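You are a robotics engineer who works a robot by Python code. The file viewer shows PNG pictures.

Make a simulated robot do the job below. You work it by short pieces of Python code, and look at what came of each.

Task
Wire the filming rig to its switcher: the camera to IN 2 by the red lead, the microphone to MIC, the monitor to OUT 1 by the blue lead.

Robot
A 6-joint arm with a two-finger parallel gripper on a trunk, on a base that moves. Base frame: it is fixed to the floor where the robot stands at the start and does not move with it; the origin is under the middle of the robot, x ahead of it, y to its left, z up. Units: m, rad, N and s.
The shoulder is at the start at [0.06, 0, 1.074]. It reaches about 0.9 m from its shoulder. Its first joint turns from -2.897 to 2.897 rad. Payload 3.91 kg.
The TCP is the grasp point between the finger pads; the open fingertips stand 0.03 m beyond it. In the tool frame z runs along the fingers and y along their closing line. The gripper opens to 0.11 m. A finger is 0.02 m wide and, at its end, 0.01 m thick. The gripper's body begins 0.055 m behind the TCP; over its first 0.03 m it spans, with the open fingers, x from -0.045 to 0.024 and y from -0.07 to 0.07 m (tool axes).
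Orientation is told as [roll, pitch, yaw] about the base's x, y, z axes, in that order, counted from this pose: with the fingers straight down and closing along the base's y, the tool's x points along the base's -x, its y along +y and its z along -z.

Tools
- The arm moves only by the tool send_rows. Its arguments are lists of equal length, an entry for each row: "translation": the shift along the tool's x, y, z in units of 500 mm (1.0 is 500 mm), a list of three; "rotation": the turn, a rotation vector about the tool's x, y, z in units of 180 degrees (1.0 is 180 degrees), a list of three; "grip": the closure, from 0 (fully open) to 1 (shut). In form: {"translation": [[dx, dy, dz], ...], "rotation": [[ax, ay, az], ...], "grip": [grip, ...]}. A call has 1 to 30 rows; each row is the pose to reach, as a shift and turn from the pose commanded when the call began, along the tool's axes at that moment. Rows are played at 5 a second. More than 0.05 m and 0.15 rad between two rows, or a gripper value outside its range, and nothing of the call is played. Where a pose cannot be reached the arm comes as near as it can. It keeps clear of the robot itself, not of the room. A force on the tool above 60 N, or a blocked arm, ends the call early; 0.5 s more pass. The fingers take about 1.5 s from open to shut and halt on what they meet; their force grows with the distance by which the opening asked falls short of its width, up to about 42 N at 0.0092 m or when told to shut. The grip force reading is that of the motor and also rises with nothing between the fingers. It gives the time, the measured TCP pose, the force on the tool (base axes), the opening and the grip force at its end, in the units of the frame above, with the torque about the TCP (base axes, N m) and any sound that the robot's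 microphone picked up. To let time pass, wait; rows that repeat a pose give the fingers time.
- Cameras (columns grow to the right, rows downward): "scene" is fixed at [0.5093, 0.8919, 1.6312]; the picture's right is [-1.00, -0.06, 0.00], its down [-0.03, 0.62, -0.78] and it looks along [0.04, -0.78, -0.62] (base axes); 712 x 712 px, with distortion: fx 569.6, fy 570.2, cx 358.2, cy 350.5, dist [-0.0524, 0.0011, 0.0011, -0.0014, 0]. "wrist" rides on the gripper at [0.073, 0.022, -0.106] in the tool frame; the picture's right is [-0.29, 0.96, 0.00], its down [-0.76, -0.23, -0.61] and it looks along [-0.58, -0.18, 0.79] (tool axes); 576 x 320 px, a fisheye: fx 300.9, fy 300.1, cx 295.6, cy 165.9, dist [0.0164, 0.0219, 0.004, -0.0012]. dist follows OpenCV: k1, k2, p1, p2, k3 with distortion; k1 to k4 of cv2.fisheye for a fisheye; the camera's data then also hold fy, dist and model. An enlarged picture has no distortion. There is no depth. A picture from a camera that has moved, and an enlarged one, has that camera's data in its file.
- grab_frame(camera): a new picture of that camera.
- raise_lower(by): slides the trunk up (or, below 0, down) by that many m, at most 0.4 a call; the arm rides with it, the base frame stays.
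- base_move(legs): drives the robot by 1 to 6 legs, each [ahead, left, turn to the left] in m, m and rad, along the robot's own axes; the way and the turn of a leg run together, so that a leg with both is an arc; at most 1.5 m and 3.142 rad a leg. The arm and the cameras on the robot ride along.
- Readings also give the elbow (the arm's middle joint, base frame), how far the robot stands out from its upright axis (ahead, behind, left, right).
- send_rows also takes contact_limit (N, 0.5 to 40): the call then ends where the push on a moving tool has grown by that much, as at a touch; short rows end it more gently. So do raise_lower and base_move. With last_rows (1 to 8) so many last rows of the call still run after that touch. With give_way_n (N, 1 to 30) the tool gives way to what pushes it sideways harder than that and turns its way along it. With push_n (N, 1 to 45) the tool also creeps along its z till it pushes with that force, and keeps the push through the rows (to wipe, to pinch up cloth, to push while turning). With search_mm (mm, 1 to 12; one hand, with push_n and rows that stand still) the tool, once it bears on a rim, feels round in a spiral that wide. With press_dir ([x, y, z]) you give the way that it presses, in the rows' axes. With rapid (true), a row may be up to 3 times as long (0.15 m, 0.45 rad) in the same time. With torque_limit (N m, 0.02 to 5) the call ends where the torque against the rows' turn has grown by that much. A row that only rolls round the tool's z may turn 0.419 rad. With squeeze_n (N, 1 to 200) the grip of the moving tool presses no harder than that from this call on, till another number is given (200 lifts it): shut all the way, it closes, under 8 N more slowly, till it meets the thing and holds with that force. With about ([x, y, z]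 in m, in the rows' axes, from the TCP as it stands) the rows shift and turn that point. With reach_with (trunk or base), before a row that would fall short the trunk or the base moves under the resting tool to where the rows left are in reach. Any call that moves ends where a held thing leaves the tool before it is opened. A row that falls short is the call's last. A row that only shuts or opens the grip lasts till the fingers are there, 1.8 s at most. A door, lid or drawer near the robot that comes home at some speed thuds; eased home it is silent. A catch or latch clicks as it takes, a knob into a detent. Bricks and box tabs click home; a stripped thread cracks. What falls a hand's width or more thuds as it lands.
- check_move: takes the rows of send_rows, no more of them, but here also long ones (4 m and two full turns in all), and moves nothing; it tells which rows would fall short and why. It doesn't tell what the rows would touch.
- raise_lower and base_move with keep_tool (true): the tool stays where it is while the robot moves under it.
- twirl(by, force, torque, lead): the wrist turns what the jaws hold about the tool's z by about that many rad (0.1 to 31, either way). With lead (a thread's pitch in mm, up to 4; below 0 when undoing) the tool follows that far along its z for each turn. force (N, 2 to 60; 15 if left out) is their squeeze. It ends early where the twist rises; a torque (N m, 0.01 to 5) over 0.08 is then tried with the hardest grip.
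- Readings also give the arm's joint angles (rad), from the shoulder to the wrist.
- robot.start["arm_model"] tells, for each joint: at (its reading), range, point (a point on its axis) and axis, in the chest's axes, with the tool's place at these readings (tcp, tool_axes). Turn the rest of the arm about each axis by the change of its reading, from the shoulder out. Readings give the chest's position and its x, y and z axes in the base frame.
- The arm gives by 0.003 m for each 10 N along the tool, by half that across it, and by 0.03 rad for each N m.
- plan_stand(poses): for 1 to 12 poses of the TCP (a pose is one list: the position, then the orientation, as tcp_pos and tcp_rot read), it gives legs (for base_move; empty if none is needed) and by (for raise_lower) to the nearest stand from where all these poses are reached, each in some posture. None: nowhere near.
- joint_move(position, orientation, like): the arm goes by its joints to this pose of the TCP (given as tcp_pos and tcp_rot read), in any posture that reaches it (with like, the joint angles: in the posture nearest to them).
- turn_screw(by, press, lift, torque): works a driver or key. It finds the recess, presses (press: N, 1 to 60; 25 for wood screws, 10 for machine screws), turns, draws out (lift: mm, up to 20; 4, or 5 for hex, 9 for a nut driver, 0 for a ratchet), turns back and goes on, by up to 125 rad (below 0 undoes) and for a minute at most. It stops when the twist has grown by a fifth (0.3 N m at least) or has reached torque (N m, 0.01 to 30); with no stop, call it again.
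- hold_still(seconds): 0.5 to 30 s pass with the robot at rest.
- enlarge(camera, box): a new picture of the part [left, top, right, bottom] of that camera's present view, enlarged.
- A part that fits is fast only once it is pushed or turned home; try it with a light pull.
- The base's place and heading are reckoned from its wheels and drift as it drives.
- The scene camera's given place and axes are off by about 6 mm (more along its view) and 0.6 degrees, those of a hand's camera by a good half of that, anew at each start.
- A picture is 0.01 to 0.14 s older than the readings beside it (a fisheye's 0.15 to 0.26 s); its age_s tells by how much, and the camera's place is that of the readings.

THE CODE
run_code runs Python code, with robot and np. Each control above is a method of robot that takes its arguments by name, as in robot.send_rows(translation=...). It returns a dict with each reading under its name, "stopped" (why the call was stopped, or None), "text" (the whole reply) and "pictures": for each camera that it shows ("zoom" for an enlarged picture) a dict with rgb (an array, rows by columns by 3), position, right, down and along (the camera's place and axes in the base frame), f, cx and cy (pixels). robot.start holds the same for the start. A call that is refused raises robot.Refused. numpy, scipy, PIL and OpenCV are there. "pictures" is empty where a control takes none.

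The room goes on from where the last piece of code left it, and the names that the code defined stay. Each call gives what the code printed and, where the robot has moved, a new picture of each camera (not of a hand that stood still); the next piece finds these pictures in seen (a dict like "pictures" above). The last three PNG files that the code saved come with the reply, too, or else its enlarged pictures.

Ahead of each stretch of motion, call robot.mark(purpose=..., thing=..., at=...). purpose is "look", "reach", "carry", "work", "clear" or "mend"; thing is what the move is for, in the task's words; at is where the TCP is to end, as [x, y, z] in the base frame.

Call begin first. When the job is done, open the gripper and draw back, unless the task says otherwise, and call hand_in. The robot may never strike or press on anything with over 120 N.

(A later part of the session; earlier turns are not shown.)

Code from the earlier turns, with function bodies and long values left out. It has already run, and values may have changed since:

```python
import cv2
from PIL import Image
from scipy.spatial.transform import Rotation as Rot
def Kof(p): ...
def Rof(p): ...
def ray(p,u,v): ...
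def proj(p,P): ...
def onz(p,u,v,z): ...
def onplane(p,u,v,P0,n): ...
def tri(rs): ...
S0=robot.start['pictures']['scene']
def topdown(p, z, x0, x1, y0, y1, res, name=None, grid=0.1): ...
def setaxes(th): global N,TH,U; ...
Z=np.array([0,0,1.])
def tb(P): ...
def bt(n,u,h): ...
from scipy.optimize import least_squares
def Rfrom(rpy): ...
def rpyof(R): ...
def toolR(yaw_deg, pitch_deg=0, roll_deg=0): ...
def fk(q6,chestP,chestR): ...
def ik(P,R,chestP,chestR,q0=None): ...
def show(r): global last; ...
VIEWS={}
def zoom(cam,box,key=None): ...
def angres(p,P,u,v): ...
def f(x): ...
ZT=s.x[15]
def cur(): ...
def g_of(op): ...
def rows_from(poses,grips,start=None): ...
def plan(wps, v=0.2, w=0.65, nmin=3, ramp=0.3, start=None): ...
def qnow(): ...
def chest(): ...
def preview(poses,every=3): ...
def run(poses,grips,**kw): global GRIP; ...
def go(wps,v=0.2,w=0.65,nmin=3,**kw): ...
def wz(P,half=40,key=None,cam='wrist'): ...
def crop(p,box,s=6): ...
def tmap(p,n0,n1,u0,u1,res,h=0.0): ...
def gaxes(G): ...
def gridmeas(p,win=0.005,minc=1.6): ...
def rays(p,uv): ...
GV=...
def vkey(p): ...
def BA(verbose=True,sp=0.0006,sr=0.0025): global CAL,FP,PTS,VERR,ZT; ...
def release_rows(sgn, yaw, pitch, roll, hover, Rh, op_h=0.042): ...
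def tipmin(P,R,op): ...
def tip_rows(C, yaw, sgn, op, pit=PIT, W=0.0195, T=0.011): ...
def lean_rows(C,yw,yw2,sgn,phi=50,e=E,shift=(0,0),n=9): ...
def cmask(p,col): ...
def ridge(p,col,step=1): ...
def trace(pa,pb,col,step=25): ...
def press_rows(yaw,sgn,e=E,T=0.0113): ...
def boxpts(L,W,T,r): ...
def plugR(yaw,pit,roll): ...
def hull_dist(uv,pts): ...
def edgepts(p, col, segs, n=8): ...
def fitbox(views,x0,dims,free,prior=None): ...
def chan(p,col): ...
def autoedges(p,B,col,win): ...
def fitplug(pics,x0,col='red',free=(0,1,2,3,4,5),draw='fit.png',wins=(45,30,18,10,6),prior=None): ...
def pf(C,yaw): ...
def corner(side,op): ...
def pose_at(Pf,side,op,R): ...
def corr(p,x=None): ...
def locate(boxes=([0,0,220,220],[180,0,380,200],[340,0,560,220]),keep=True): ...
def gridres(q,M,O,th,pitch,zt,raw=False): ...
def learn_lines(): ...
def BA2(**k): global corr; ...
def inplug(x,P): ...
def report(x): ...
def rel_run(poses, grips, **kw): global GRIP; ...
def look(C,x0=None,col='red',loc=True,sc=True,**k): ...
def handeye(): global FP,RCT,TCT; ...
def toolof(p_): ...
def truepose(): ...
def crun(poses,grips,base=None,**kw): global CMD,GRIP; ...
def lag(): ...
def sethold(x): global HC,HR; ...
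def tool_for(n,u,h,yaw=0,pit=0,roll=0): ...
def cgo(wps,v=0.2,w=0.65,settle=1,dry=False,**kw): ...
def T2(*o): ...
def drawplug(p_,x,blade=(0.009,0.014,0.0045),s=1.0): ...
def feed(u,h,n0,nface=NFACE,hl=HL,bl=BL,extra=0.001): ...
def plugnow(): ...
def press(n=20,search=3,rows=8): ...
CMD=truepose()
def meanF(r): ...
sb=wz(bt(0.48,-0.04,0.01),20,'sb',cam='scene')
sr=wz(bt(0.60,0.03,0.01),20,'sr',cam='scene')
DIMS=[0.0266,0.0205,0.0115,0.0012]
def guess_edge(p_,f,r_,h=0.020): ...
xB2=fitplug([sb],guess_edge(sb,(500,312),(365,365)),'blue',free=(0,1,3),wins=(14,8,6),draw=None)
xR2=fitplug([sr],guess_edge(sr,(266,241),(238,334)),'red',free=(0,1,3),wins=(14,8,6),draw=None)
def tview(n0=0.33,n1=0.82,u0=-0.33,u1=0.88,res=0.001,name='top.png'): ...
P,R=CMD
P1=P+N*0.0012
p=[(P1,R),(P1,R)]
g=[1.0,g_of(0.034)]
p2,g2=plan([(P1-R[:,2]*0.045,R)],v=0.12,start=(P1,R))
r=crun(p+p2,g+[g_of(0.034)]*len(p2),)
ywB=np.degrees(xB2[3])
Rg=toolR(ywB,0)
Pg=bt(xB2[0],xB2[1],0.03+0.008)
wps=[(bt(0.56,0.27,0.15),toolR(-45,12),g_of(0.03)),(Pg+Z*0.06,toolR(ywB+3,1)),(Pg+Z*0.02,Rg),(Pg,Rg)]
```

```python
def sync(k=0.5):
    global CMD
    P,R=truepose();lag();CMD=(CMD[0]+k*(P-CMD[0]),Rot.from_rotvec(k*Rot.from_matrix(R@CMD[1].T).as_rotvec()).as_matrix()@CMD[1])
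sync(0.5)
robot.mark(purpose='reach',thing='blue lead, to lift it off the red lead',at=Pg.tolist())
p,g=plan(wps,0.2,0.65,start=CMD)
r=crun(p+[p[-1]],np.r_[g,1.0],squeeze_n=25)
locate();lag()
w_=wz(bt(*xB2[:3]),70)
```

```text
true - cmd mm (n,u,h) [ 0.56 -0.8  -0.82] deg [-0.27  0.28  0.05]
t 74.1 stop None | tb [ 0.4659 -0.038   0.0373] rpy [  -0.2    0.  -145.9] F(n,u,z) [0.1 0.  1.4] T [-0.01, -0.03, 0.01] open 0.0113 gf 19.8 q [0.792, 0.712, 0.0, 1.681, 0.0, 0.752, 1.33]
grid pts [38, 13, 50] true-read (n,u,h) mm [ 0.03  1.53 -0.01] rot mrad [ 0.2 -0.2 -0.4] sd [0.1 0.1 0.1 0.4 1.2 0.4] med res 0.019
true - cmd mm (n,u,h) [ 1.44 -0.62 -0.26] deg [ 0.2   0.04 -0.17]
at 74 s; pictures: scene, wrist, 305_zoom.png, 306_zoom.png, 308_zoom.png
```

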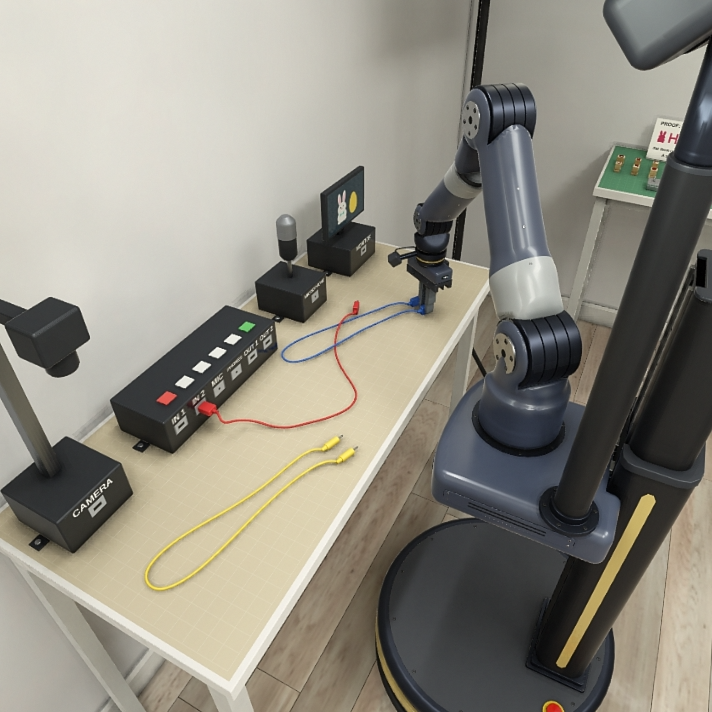

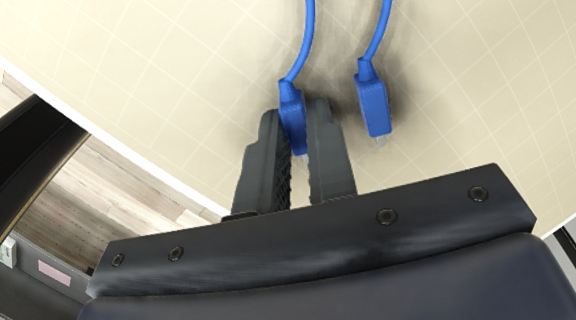

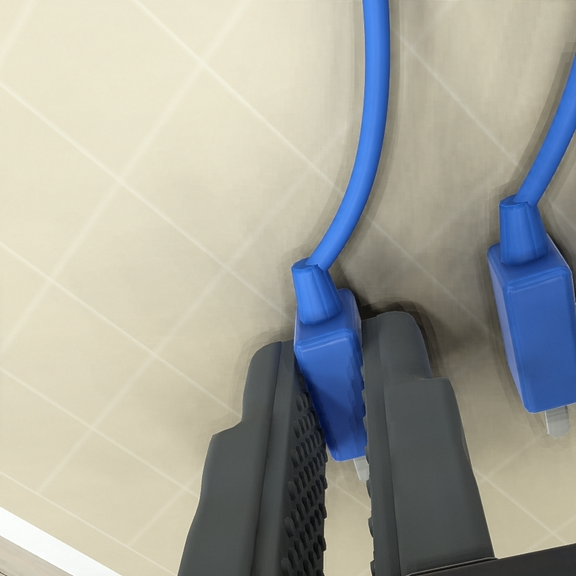

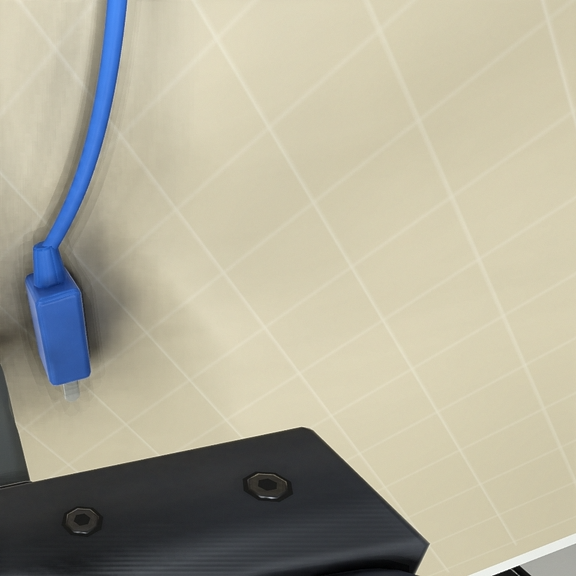

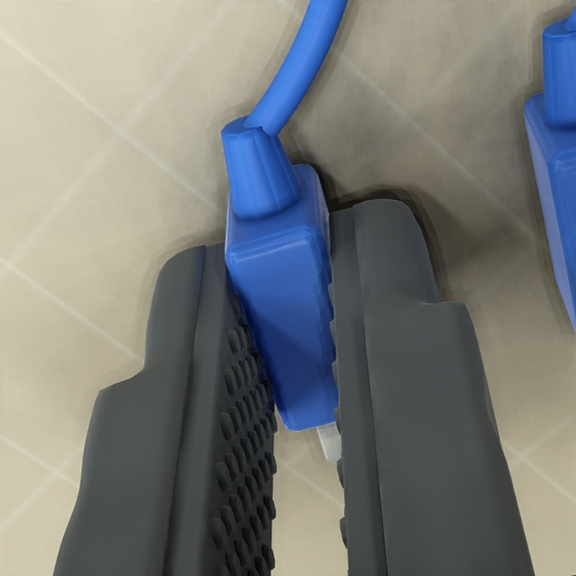

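```python
sync(0.7);hg=0.038
wps=[(bt(0.475,-0.025,0.09),toolR(-119,0)),(bt(0.53,-0.02,0.175),toolR(-105,0)),(bt(0.64,-0.025,0.185),toolR(-84,0)),(bt(0.668,-0.055,0.11),toolR(-82,0)),(bt(0.665,-0.075,0.055),toolR(-84,0)),(bt(0.665,-0.075,hg+0.001),toolR(-84,0))]
robot.mark(purpose='carry',thing='blue lead, off the red lead',at=wps[-1][0].tolist())
r=cgo(wps,v=0.15)
locate();lag()
s_=zoom('scene',[270,250,430,410]);w_=zoom('wrist',[150,0,400,200]);
```

```text
true - cmd mm (n,u,h) [ 1.44 -0.62 -0.26] deg [ 0.2   0.04 -0.17]
t 78.6 stop None | tb [ 0.6651 -0.0748  0.0387] rpy [  -0.1    0.  -108. ] F(n,u,z) [-0.2  0.1 -0.5] T [0.03, 0.0, 0.02] open 0.0112 gf 24.9 q [0.597, 1.075, 0.0, 0.93, 0.002, 1.134, 0.866]
grid pts [91, 14, 25] true-read (n,u,h) mm [-0.72 -1.14 -0.07] rot mrad [-0.8  1.2 -0.6] sd [0.1 0.1 0.1 0.7 0.3 0.3] med res 0.019
true - cmd mm (n,u,h) [ 0.82 -0.08  0.11] deg [ 0.07 -0.03  0.12]
at 79 s; pictures: scene, wrist, 313_zoom.png, 314_zoom.png, 315_zoom.png
```

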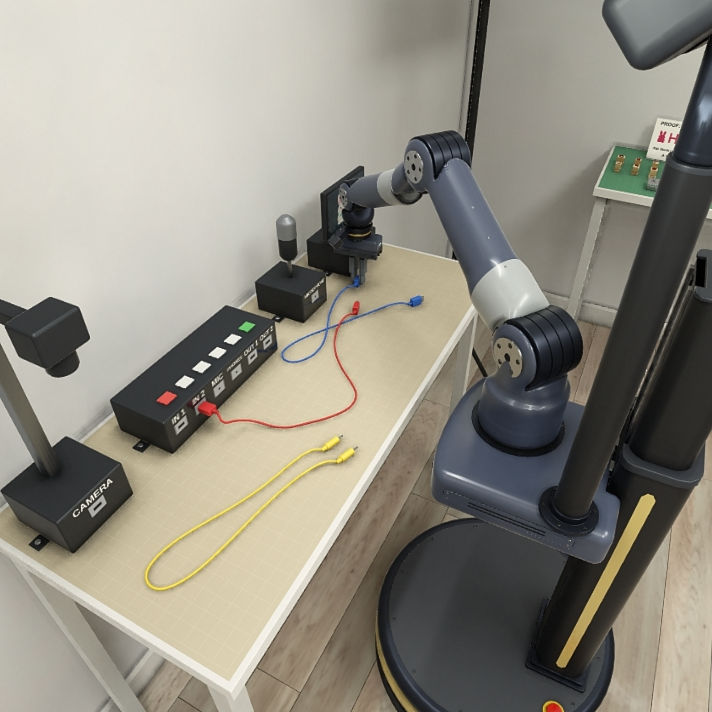

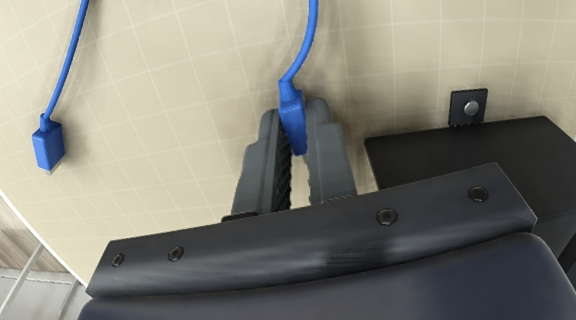

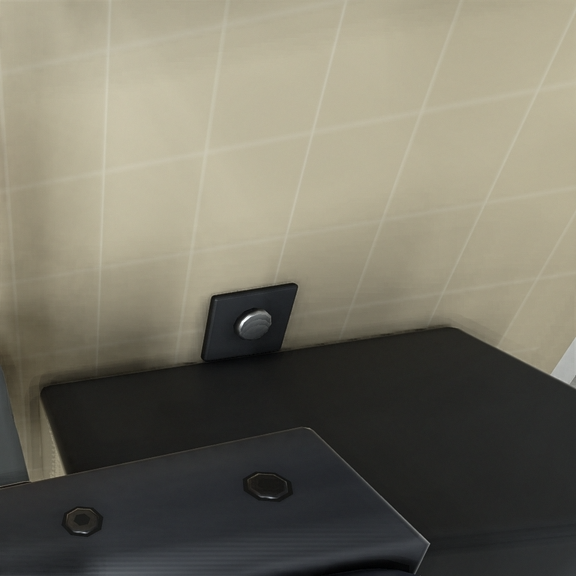

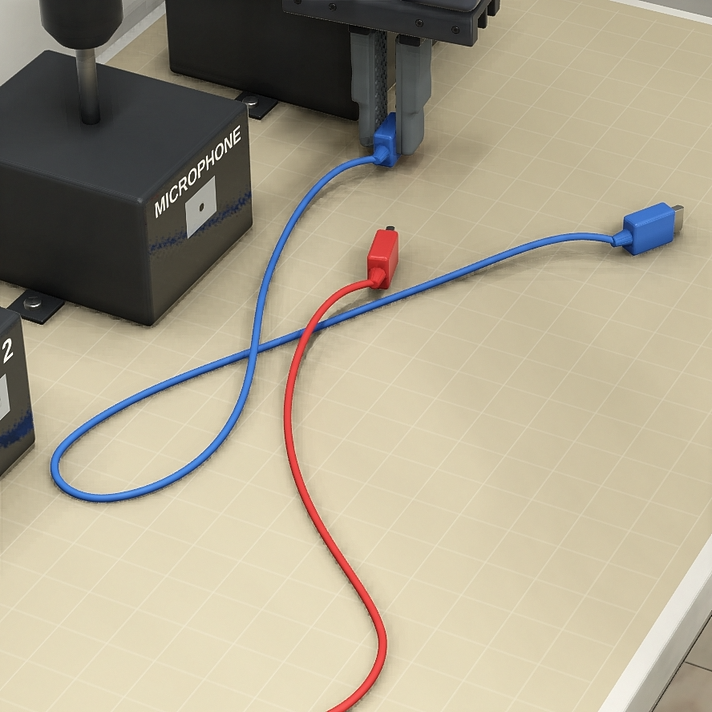

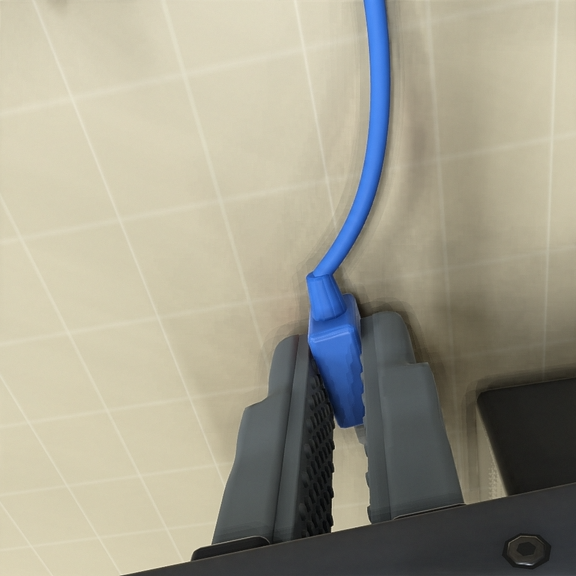

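```python
Sc=corr(S0)
for n_,(u,v) in dict(lens=(62,365),head=(48,333)).items(): print(n_,tb(onplane(Sc,u,v,0.7396*U,U)))
zc=corr(VIEWS['s1grip'])
sr=wz(bt(0.6155,0.0335,0.01),20,'sr',cam='scene')
xR2=fitplug([sr],xR2,'red',free=(0,1,3),wins=(14,8,6),draw=None)
P,R=CMD;P1=P-Z*0.001
robot.mark(purpose='clear',thing='blue lead',at=(P1+Z*0.04).tolist())
r=crun([(P1,R),(P1,R)],[1.0,g_of(0.028)])
ywR=np.degrees(xR2[3]);Rg=toolR(ywR,20);tipR=bt(xR2[0],xR2[1],0.011);Pg=tipR-Rg[:,2]*0.03
wps=[(P1+Z*0.035,R),(bt(0.63,0.0,0.085),toolR(-77,12)),(Pg-Rg[:,2]*0.025,Rg),(Pg,Rg)]
robot.mark(purpose='reach',thing='red lead, second plug',at=Pg.tolist())
p,g=plan(wps,0.12,0.6,start=CMD);preview(p,4)
r=crun(p+[p[-1]],np.r_[g,1.0],squeeze_n=25)
locate();lag()
w_=wz(bt(*xR2[:3]),70);s_=zoom('scene',[300,240,420,360])
```

```text
lens [0.6317 0.7396 0.3557]
head [0.6329 0.7396 0.4015]
pos [0.6152 0.0344 0.0103] yaw,pit,roll [-74.6   0.   90. ] dims [26.6 20.5 11.5  1.2] rms mm 0.095 [115]
lowest 0.0
t 79.3 stop None | tb [ 0.6644 -0.075   0.0375] rpy [  -0.2    0.1 -108. ] F(n,u,z) [ 0.3  0.1 -0.4] T [0.0, 0.01, 0.01] open 0.0282 gf 0.0 q [0.595, 1.079, 0.0, 0.93, 0.0, 1.134, 0.866]
0 [ 0.665 -0.075  0.04 ] [ 0.6   1.07  0.93 -0.    1.14  0.87] err 0.0000 wrist [ 0.66 -0.07  0.25] elbow [0.42 0.09 0.41]
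4 [ 0.65  -0.044  0.082] [ 0.54  0.91  1.12 -0.08  1.06  0.9 ] err 0.0000 wrist [ 0.65 -0.03  0.29] elbow [0.4  0.12 0.46]
8 [0.617 0.035 0.077] [ 0.37  0.72  1.52 -0.36  0.75  1.19] err 0.0000 wrist [0.6  0.09 0.27] elbow [0.37 0.18 0.51]
12 [0.612 0.044 0.039] [ 0.34  0.78  1.58 -0.5   0.63  1.35] err 0.0000 wrist [0.59 0.11 0.23] elbow [0.39 0.18 0.49]
t 83.6 stop None | tb [0.6113 0.0456 0.0387] rpy [ -0.1 -20.2 -98.5] F(n,u,z) [-0.5 -0.2  1.1] T [0.02, 0.0, -0.01] open 0.011 gf 20.4 q [0.339, 0.78, 0.0, 1.588, -0.504, 0.628, 1.351]
grid pts [100, 10, 11] true-read (n,u,h) mm [-0.01 -0.19 -0.23] rot mrad [-1.9  0.3  0. ] sd [0.1 0.1 0.1 0.5 0.3 0.4] med res 0.024
true - cmd mm (n,u,h) [ 0.3   2.33 -0.25] deg [-0.21  0.12  0.16]
at 84 s; pictures: scene, wrist, 323_zoom.png, 325_zoom.png, 326_zoom.png
```

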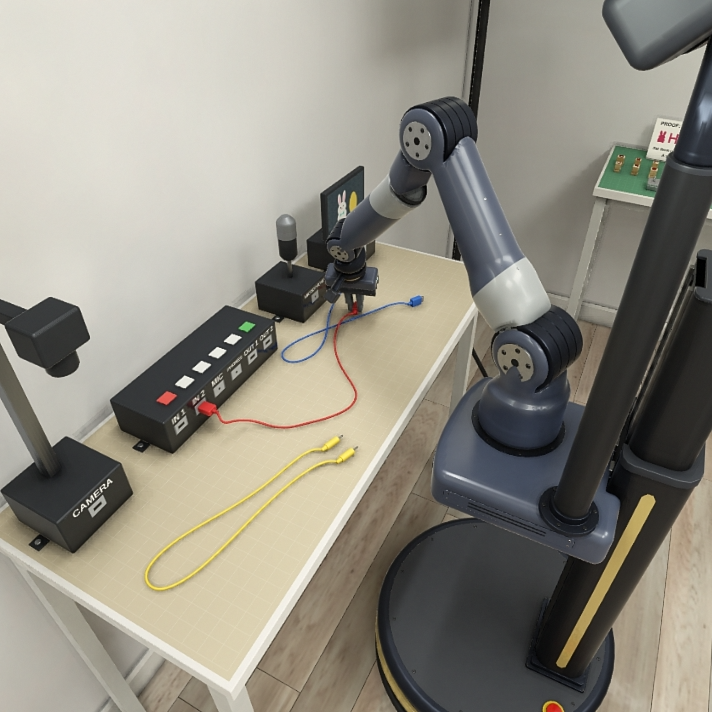

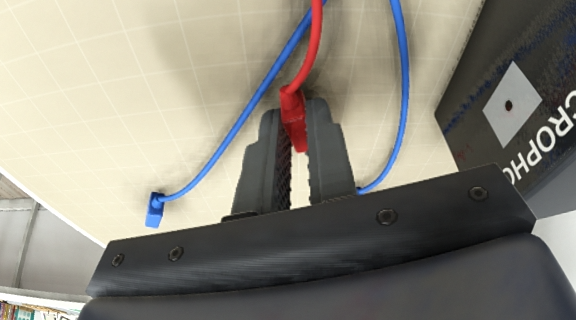

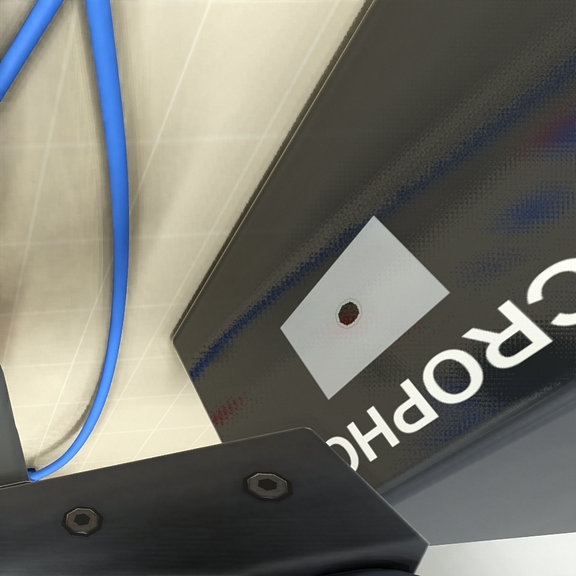

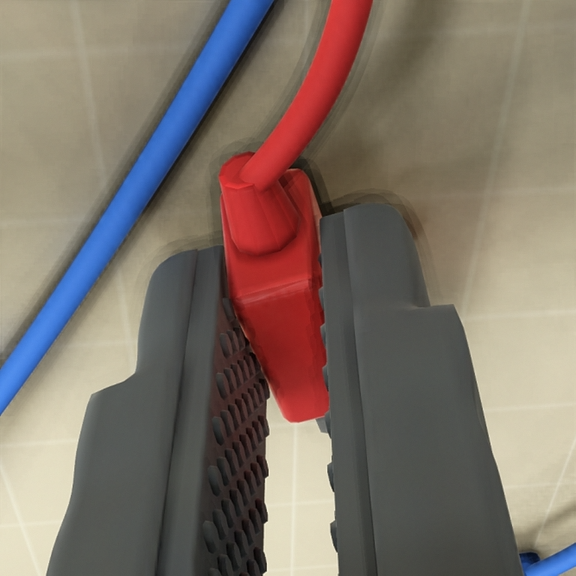

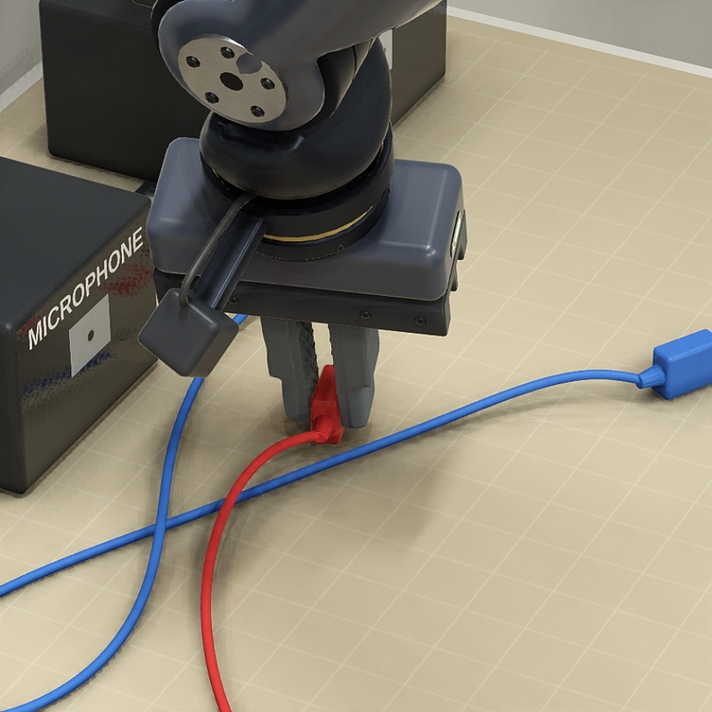

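```python
wmic=GV[-1];P_,e_=tri([ray(corr(wmic),348,313),ray(corr(s_),90.5,335)]);MICRO=tb(P_);print('microphone socket',MICRO,e_)
sync(0.7)
def tipP(n,u,h,yaw,pit=20,roll=0):
    R=toolR(yaw,pit,roll);return bt(n,u,h)-R[:,2]*0.03,R
wps=[tipP(0.612,0.05,0.06,-72),tipP(0.59,0.17,0.14,-52),tipP(0.575,0.40,0.15,-18),tipP(0.60,0.60,0.10,-2),tipP(0.622,0.665,0.04,0),tipP(0.622,0.665,0.0125,0)]
robot.mark(purpose='carry',thing='red lead, second plug',at=wps[-1][0].tolist())
cgo(wps,v=0.18,dry=True)
r=cgo(wps,v=0.18)
locate();lag();tview()
w_=wz(bt(0.62,0.665,0.01),100);s_=zoom('scene',[150,380,370,600])
Image.fromarray(w_['rgb']).save('c.png');Image.fromarray(s_['rgb']).save('d.png')
```

```text
microphone socket [0.6987 0.0795 0.0451] [np.float64(2.4961951341021558e-05), np.float64(2.496195134102787e-05)]
true - cmd mm (n,u,h) [ 0.3   2.33 -0.25] deg [-0.21  0.12  0.16]
0 [0.612 0.046 0.043] [ 0.33  0.77  1.58 -0.5   0.64  1.34] err 0.0000 wrist [0.59 0.11 0.24] elbow [0.39 0.19 0.49]
3 [0.604 0.079 0.114] [ 0.28  0.58  1.64 -0.41  0.75  1.2 ] err 0.0000 wrist [0.58 0.14 0.31] elbow [0.34 0.21 0.53]
6 [0.586 0.165 0.166] [ 0.11  0.38  1.75 -0.36  0.8   1.06] err 0.0000 wrist [0.54 0.22 0.36] elbow [0.28 0.25 0.56]
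9 [0.573 0.268 0.175] [-0.14  0.31  1.82 -0.35  0.79  1.  ] err 0.0000 wrist [0.52 0.31 0.37] elbow [0.25 0.27 0.57]
12 [0.566 0.372 0.178] [-0.39  0.32  1.79 -0.34  0.8   0.97] err 0.0000 wrist [0.5  0.4  0.37] elbow [0.25 0.29 0.57]
15 [0.569 0.475 0.17 ] [-0.6   0.43  1.66 -0.34  0.82  0.99] err 0.0000 wrist [0.5  0.49 0.36] elbow [0.27 0.33 0.56]
18 [0.584 0.573 0.14 ] [-0.74  0.63  1.46 -0.34  0.83  1.  ] err 0.0000 wrist [0.51 0.58 0.33] elbow [0.31 0.39 0.53]
21 [0.609 0.657 0.088] [-0.82  0.88  1.2  -0.34  0.85  1.02] err 0.0000 wrist [0.54 0.66 0.28] elbow [0.35 0.45 0.47]
24 [0.612 0.665 0.041] [-0.83  0.97  1.18 -0.37  0.78  1.06] err 0.0000 wrist [0.54 0.66 0.23] elbow [0.36 0.47 0.44]
25 [0.612 0.665 0.041] [-0.83  0.97  1.18 -0.37  0.78  1.06] err 0.0000 wrist [0.54 0.66 0.23] elbow [0.36 0.47 0.44]
every row is in reach
t 89.7 stop None | tb [0.6123 0.6645 0.0419] rpy [  0.  -20.2 -24.4] F(n,u,z) [ 0.1 -0.1 -0.9] T [-0.03, 0.03, 0.01] open 0.011 gf 25.3 q [-0.826, 0.965, 0.0, 1.194, -0.37, 0.775, 1.068]
grid pts [94, 19, 45] true-read (n,u,h) mm [ 0.18  1.41 -0.51] rot mrad [-1.4  1.1  0.1] sd [0.1 0.  0.  0.2 0.5 0.3] med res 0.017
true - cmd mm (n,u,h) [-0.8  1.2  0.8] deg [-0.06 -0.   -0.3 ]
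at 90 s; pictures: scene, wrist, top.png, c.png, d.png
```

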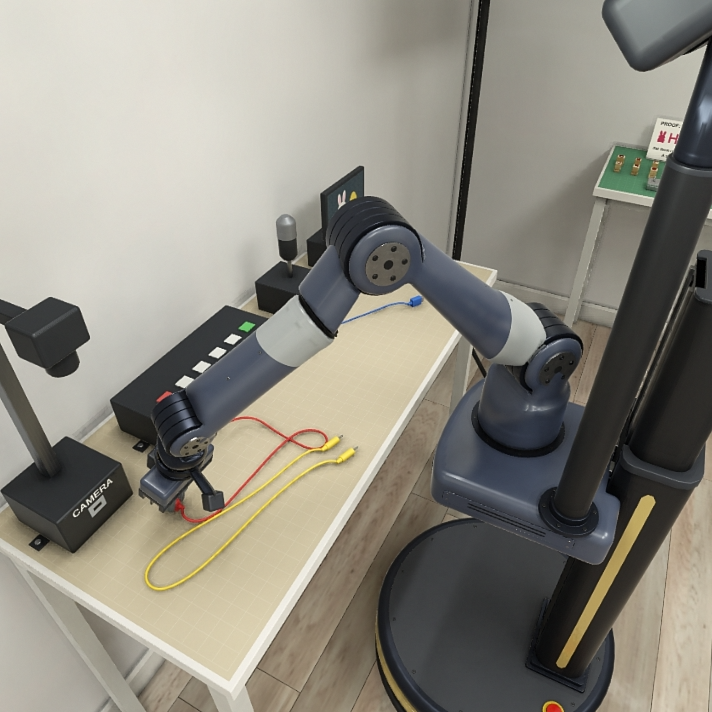

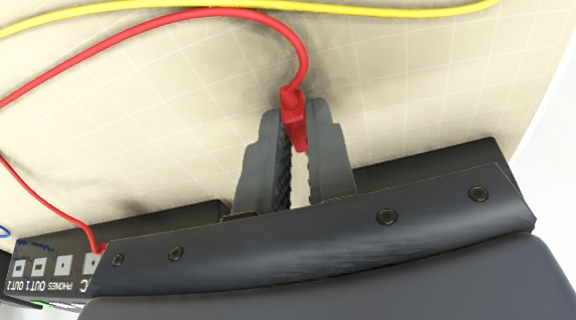

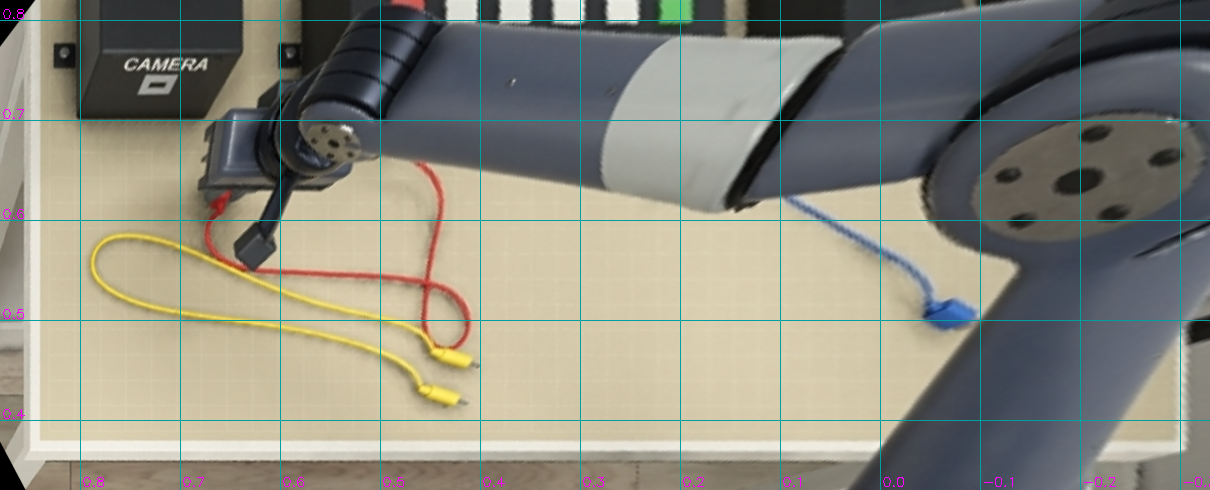

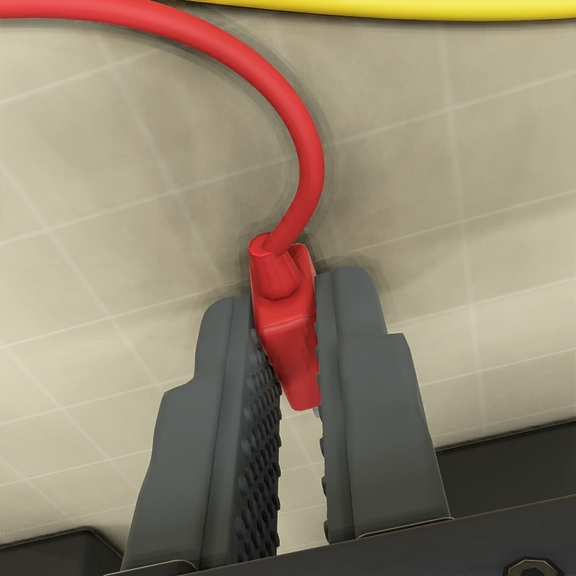

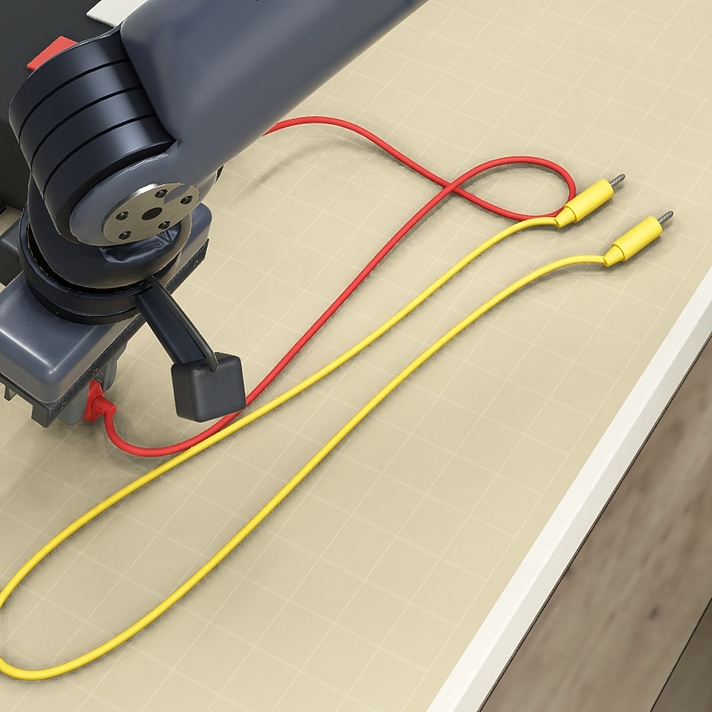

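```python
sync(1.0)
GAP=0.023;LEAN=-8;AOFF=-0.0075
def sweep_pose(F,x,h,yaw,lean=LEAN,a=AOFF,op=GAP):
    # x: right finger's inner corner, to the right of the standing plug's right foot edge
    return pose_at(F(a,-0.00575-x,h),-1,op,toolR(yaw,20,lean))
P,R=CMD;P1=P-Z*0.0022
C=tb(P1+R[:,2]*0.03)[:2]+np.array([0.0022,0]);F=pf(C,0)
r=crun([(P-Z*0.0015,R),(P1,R),(P1,R)],[1,1,g_of(GAP-0.0003)])
robot.mark(purpose='work',thing='red lead, second plug: roll it flat',at=sweep_pose(F,0.022,0.0015,0,0)[0].tolist())
r=cgo([(P1+Z*0.017,R),sweep_pose(F,-0.010,0.0275,0,-6),sweep_pose(F,-0.016,0.0232,0)],v=0.06,w=0.4)
xs=look(bt(*C,0.01),np.r_[C,0.01025,0,0,np.pi/2],sc=False,free=(0,1,3),wins=(40,25,14,8,6));lag()
```

```text
true - cmd mm (n,u,h) [-0.8  1.2  0.8] deg [-0.06 -0.   -0.3 ]
t 90.6 stop None | tb [0.6118 0.6645 0.0383] rpy [ -0.2 -19.9 -23.7] F(n,u,z) [ 0.3  0.7 -0.1] T [0.02, -0.03, -0.04] open 0.023 gf 0.1 q [-0.826, 0.969, 0.0, 1.194, -0.37, 0.77, 1.059]
t 92.7 stop None | tb [0.6134 0.6891 0.052 ] rpy [ -8.3 -20.  -21.1] F(n,u,z) [-0.5 -0.3  1. ] T [0.02, 0.01, -0.02] open 0.023 gf 0.0 q [-0.881, 1.044, 0.0, 0.998, -0.419, 1.009, 1.061]
grid pts [106, 23, 37] true-read (n,u,h) mm [ 0.96 -0.57  0.29] rot mrad [ 0.1 -1.   1.1] sd [0.1 0.  0.  0.3 0.5 0.2] med res 0.019
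pos [0.6224 0.6638 0.0103] yaw,pit,roll [-32.7   0.   90. ] dims [26.6 20.5 11.5  1.2] rms mm 0.644 [22]
lowest 0.0
L rear corner tb [0.6163 0.6974 0.0204] in plug (a,l,t) mm [-23.3  10.2 -25. ] front corner [ -8.  17. -36.]
R rear corner tb [0.6164 0.6746 0.0235] in plug (a,l,t) mm [-10.9  13.3  -5.9] front corner [  4.4  20.1 -16.8]
closing dir in plug [-0.537 -0.134 -0.833] tool z in plug [ 0.357 -0.931 -0.081]
true - cmd mm (n,u,h) [ 0.36 -1.95  0.4 ] deg [ 0.24 -0.23  0.2 ]
at 93 s; pictures: scene, wrist, fit.png
```

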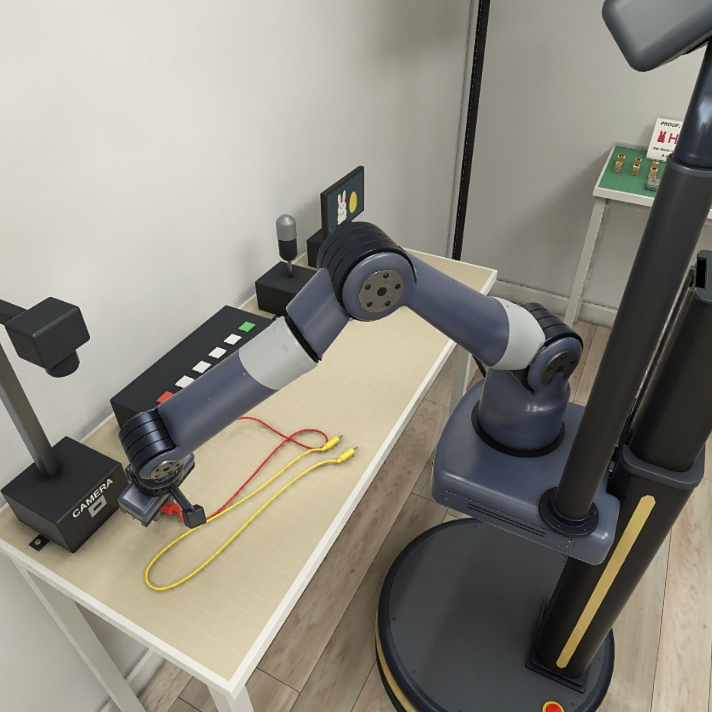

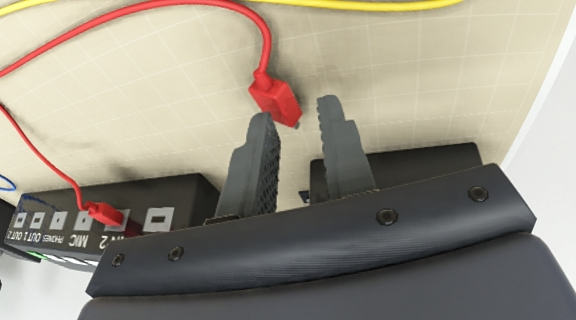

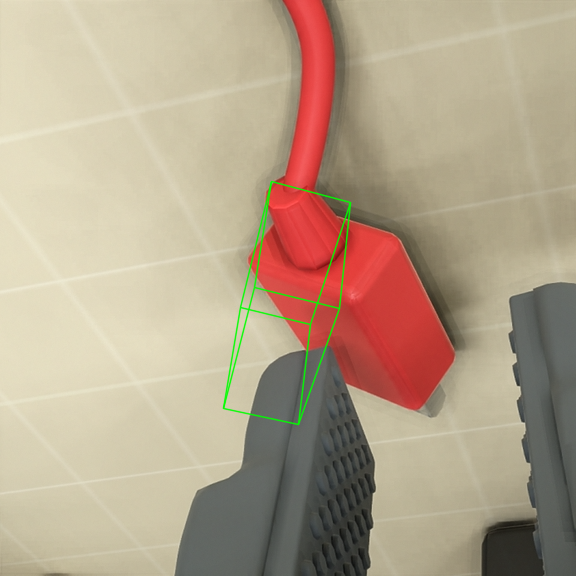

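```python
w=wz(bt(0.622,0.674,0.01),70);s=wz(bt(0.622,0.674,0.01),30,cam='scene')
best=None
for ro in (40,130):
    xs_=fitplug([w,s],[0.622,0.674,0.0115,np.radians(15),0,np.radians(ro)],wins=(50,35,20,12,8,6),draw='fit%d.png'%ro)
Image.fromarray(s['rgb']).save('c.png')
```

```text
pos [0.6072 0.6819 0.0285] yaw,pit,roll [-9.4 24.1 35.1] dims [26.6 20.5 11.5  1.2] rms mm 0.303 [78, 71]
lowest 0.0142
pos [0.6156 0.6771 0.0187] yaw,pit,roll [ 47.1   2.5 138.9] dims [26.6 20.5 11.5  1.2] rms mm 0.363 [51, 30]
lowest 0.0077
at 93 s; pictures: fit40.png, fit130.png, c.png
```

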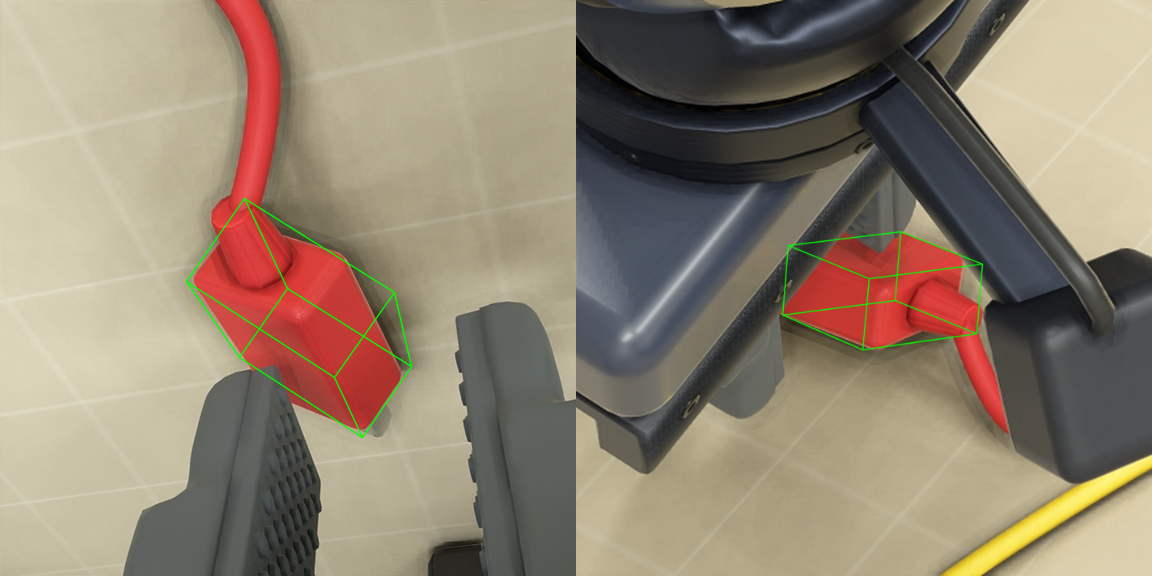

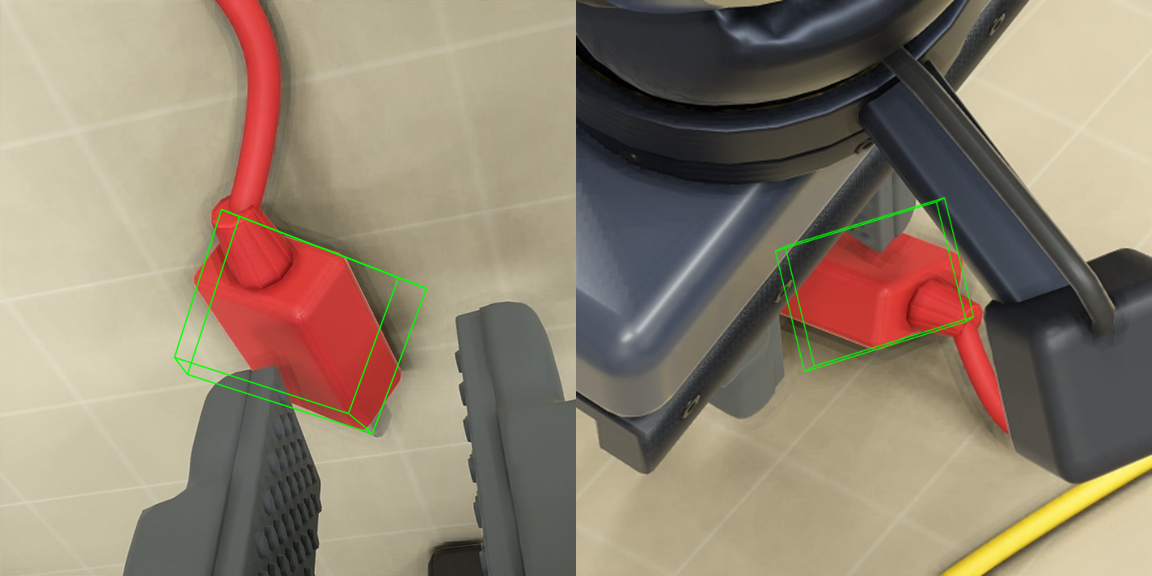

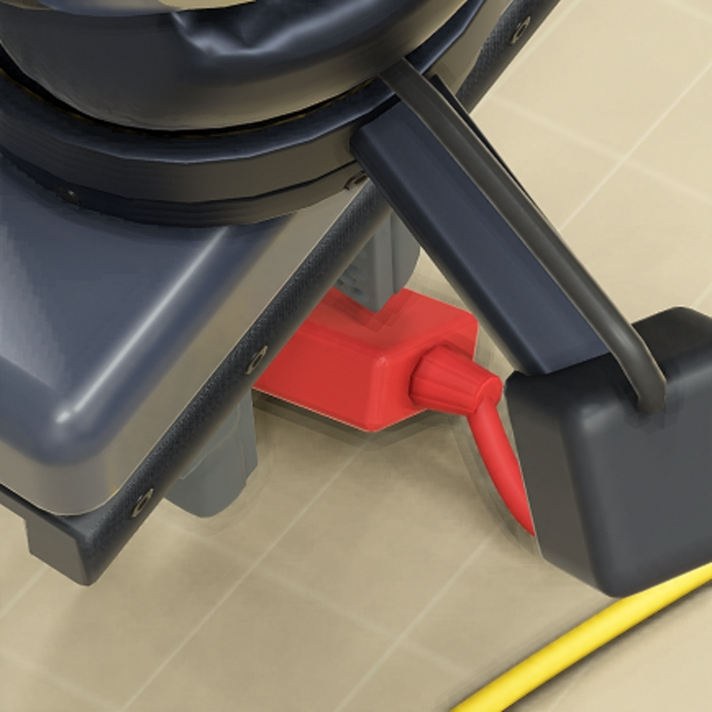

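```python
print('TL',T2((w,301,316),(s,381,360)),'TR',T2((w,196,277),(s,475,318)),'BL',T2((w,345,258),(s,373,430)),'boot',T2((w,232,208),(s,490,390)))
def fitcorners(obs,x0):
    def f(x):
        Rp=plugR(*x[3:6]);return np.concatenate([proj(corr(p_),bt(*x[:3])+Rp@(np.array(sg)*(np.array(DIMS[:3])/2-0.0004)))[0]-[u,v] for p_,sg,u,v in obs])
    s_=least_squares(f,x0,x_scale=[1e-3]*3+[0.05]*3);print(s_.x[:3],np.degrees(s_.x[3:]),np.abs(s_.fun).max());return s_.x
xs=fitcorners([(w,(-1,1,1),301,316),(s,(-1,1,1),381,360),(w,(-1,-1,1),196,277),(s,(-1,-1,1),475,318),(w,(-1,1,-1),345,258),(s,(-1,1,-1),373,430),(w,(1,1,1),362,428),(w,(1,1,-1),402,375)],np.r_[0.62,0.675,0.01,0.3,0,0.3])
xs=fitplug([w,s],xs,wins=(10,8,6));report(xs)
```

```text
TL (array([0.6101, 0.6797, 0.0233]), np.float64(0.0)) TR (array([0.6117, 0.6628, 0.0108]), np.float64(0.16)) BL (array([0.6076, 0.6859, 0.017 ]), np.float64(0.0)) boot (array([0.5988, 0.6733, 0.0149]), np.float64(0.57))
[0.6236 0.6746 0.0117] [ 3.1929  2.9455 34.5577] 4.701116298487705
pos [0.623  0.6746 0.0124] yaw,pit,roll [ 3.8  2.3 35. ] dims [26.6 20.5 11.5  1.2] rms mm 0.149 [101, 59]
lowest 0.0018
L rear corner tb [0.6163 0.6974 0.0204] in plug (a,l,t) mm [-5.5 23.5 -6.8] front corner [13.  27.6 -0.5]
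R rear corner tb [0.6164 0.6746 0.0235] in plug (a,l,t) mm [-7.1  6.6  8.7] front corner [11.4 10.7 15. ]
closing dir in plug [ 0.069  0.736 -0.674] tool z in plug [ 0.373 -0.646 -0.667]
at 93 s; pictures: fit.png
```

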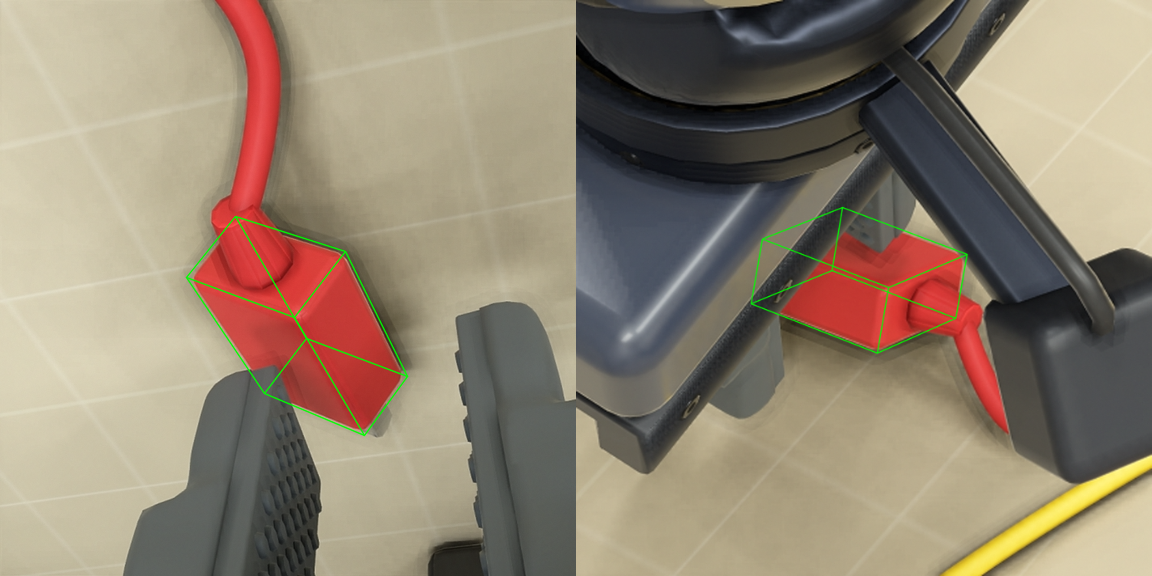

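```python
sync(1.0)
def aligned(x,a,l_,t,side,op,pit=20):
    Rp=plugR(x[3],0,x[5]);R=toolR(np.degrees(x[3]),pit,np.degrees(x[5]))
    return pose_at(bt(*x[:3])+Rp@np.array([a,l_,t]),side,op,R)
def lowest(P,R,op,tf=0.010): return min(tb(P+R@np.array([x_,s_*(op/2+d_),0.03]))[2] for x_ in(-0.01,0.01) for s_ in(1,-1) for d_ in(0,tf))
for t in (0.003,0.001,0,-0.001): print(t,lowest(*aligned(xs,-0.0083,-0.01025,t,-1,0.0205),0.0205),lowest(*aligned(xs,-0.0083,-0.0135,t,-1,0.027),0.027))
P,R=CMD;H=aligned(xs,-0.0083,-0.0135,0.011,-1,0.027)
mid=pose_at(bt(0.616,0.664,0.031),-1,0.025,toolR(2,20,14))
robot.mark(purpose='reach',thing='red lead, second plug',at=aligned(xs,-0.0083,-0.01025,0,-1,0.0205)[0].tolist())
r=cgo([(P+Z*0.006,R),(*mid,g_of(0.027)),(*H,g_of(0.027))],v=0.07,w=0.55)
xs=look(bt(*xs[:3]),xs,sc=True,wins=(20,12,8,6));lag()
```

```text
true - cmd mm (n,u,h) [ 0.36 -1.95  0.4 ] deg [ 0.24 -0.23  0.2 ]
0.003 0.0032276124091780156 0.0013656057813481448
0.001 0.0015883969734725722 -0.0002736096543575206
0 0.0007687892556197395 -0.0010932173722101313
-0.001 -5.081846223298214e-05 -0.001912825090062964
t 95.2 stop None | tb [0.6155 0.6482 0.0474] rpy [ 36.4 -16.2 -32.1] F(n,u,z) [-1.   0.6 -1.5] T [0.01, -0.02, 0.0] open 0.0269 gf 0.1 q [-0.616, 0.873, 0.0, 1.511, 1.173, 0.309, -0.401]
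grid pts [24, 23, 28] true-read (n,u,h) mm [ 0.68  1.45 -0.61] rot mrad [-14.   -5.4  -2.3] sd [0.1 0.1 0.1 1.2 1.1 0.8] med res 0.031
pos [0.6238 0.6743 0.0116] yaw,pit,roll [ 2.8  2.4 33.7] dims [26.6 20.5 11.5  1.2] rms mm 0.112 [93, 87]
lowest 0.0011
L rear corner tb [0.6149 0.6793 0.0293] in plug (a,l,t) mm [-9.3 14.2 11.4] front corner [ 9.3 14.8 18.7]
R rear corner tb [0.6164 0.657  0.0142] in plug (a,l,t) mm [ -8.4 -12.7  11.3] front corner [ 10.2 -12.1  18.6]
closing dir in plug [-0.036  0.999  0.006] tool z in plug [ 0.365  0.018 -0.931]
true - cmd mm (n,u,h) [0.43 0.82 0.65] deg [-0.8   0.35 -0.11]
at 95 s; pictures: scene, wrist, fit.png
```

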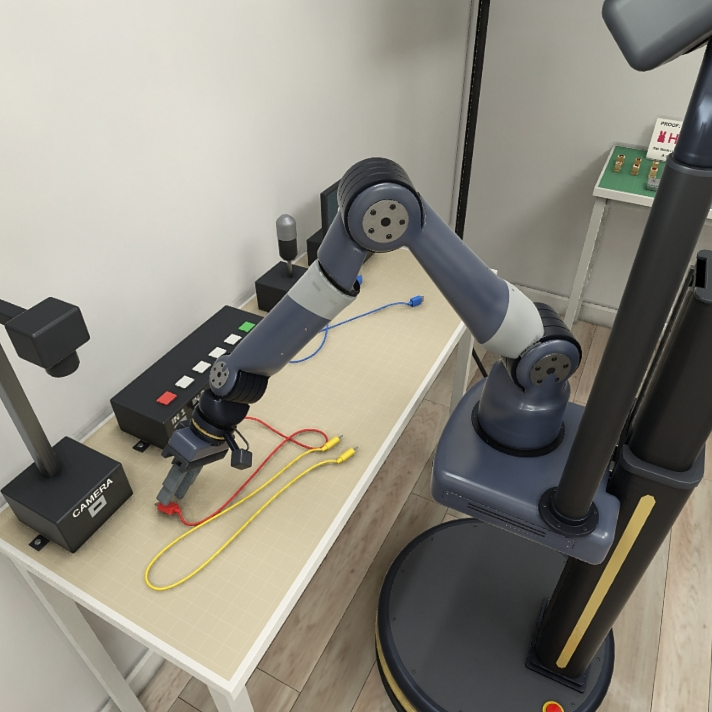

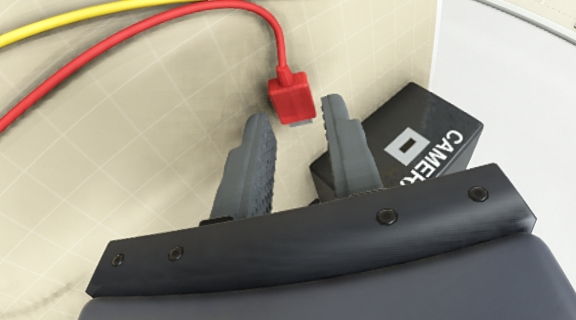

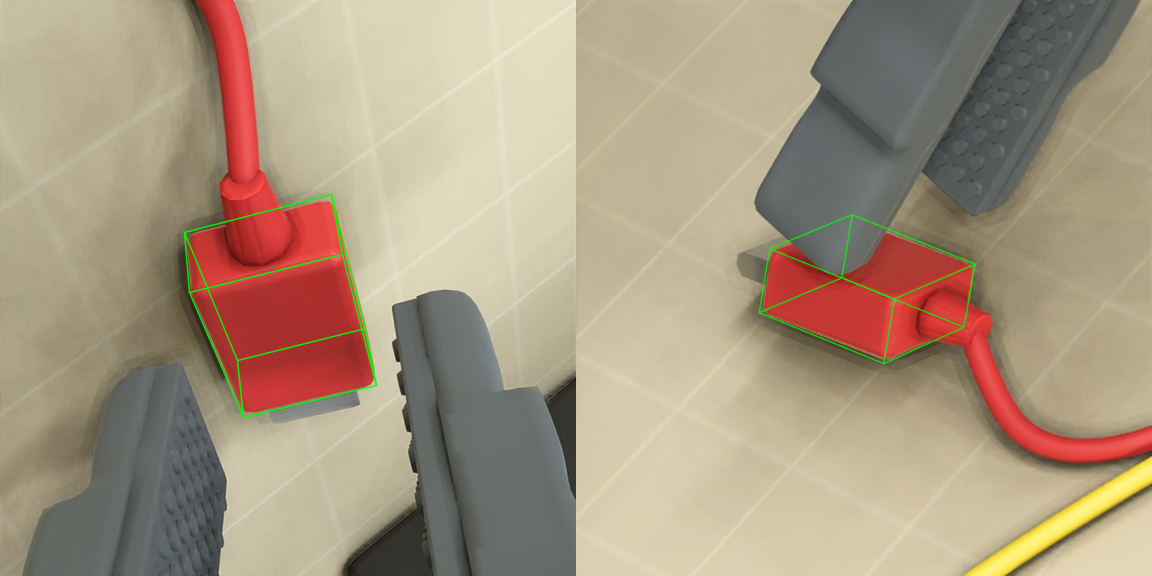

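```python
xg=xs.copy();xg[3]=np.radians(3.0);xg[5]=np.radians(33.5)
steps=[(-12.6,8,0.027),(-12.4,4,0.027),(-12.2,1.6,0.027),(-11.2,0.4,0.023),(-10.9,-0.7,0.023),(-10.9,-0.9,0.023)]
p=[aligned(xg,-0.0083,l_*1e-3,t*1e-3,-1,op) for l_,t,op in steps];g=[g_of(op) for _,_,op in steps]
print([round(lowest(*q_,s_[2]),4) for q_,s_ in zip(p,steps)])
r=crun(p,g,contact_limit=6)
if CMD is None: CMD=cur()
x_=look(bt(*xs[:3]),xs,sc=True,wins=(20,12,8,6))
```

```text
[np.float64(0.0058), np.float64(0.0025), np.float64(0.0006), np.float64(0.0002), np.float64(-0.0006), np.float64(-0.0007)]
t 97.0 stop stopped in row 6: the force on the tool changed by as much as was asked; the commanded pose now lies on the row's line, as far along as the tool got | tb [0.6147 0.6562 0.0383] rpy [ 34.8 -16.7 -32.3] F(n,u,z) [-0.3 -0.3  0.4] T [-0.01, 0.0, 0.01] open 0.0232 gf 0.1 q [-0.644, 0.895, 0.0, 1.492, 1.096, 0.269, -0.311]
["stopped in row 6: the force on the tool changed by as much as was asked; the commanded pose now lies on the row's line, as far along as the tool got"]
grid pts [18, 17, 34] true-read (n,u,h) mm [ 0.33 -1.01 -0.78] rot mrad [-0.2 -0.3 -0.4] sd [0.1 0.1 0.1 0.9 0.9 0.7] med res 0.027
pos [0.6238 0.6742 0.0115] yaw,pit,roll [ 2.6  2.4 33.1] dims [26.6 20.5 11.5  1.2] rms mm 0.149 [89, 41]
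lowest 0.0011
L rear corner tb [0.6142 0.6843 0.018 ] in plug (a,l,t) mm [-9.3 12.1 -0.7] front corner [ 9.3 12.6  6.8]
R rear corner tb [0.6153 0.6649 0.0053] in plug (a,l,t) mm [ -8.6 -11.1  -0.7] front corner [ 10.  -10.6   6.8]
closing dir in plug [-0.03   1.    -0.001] tool z in plug [ 0.372  0.011 -0.928]
at 97 s; pictures: scene, wrist, fit.png
```

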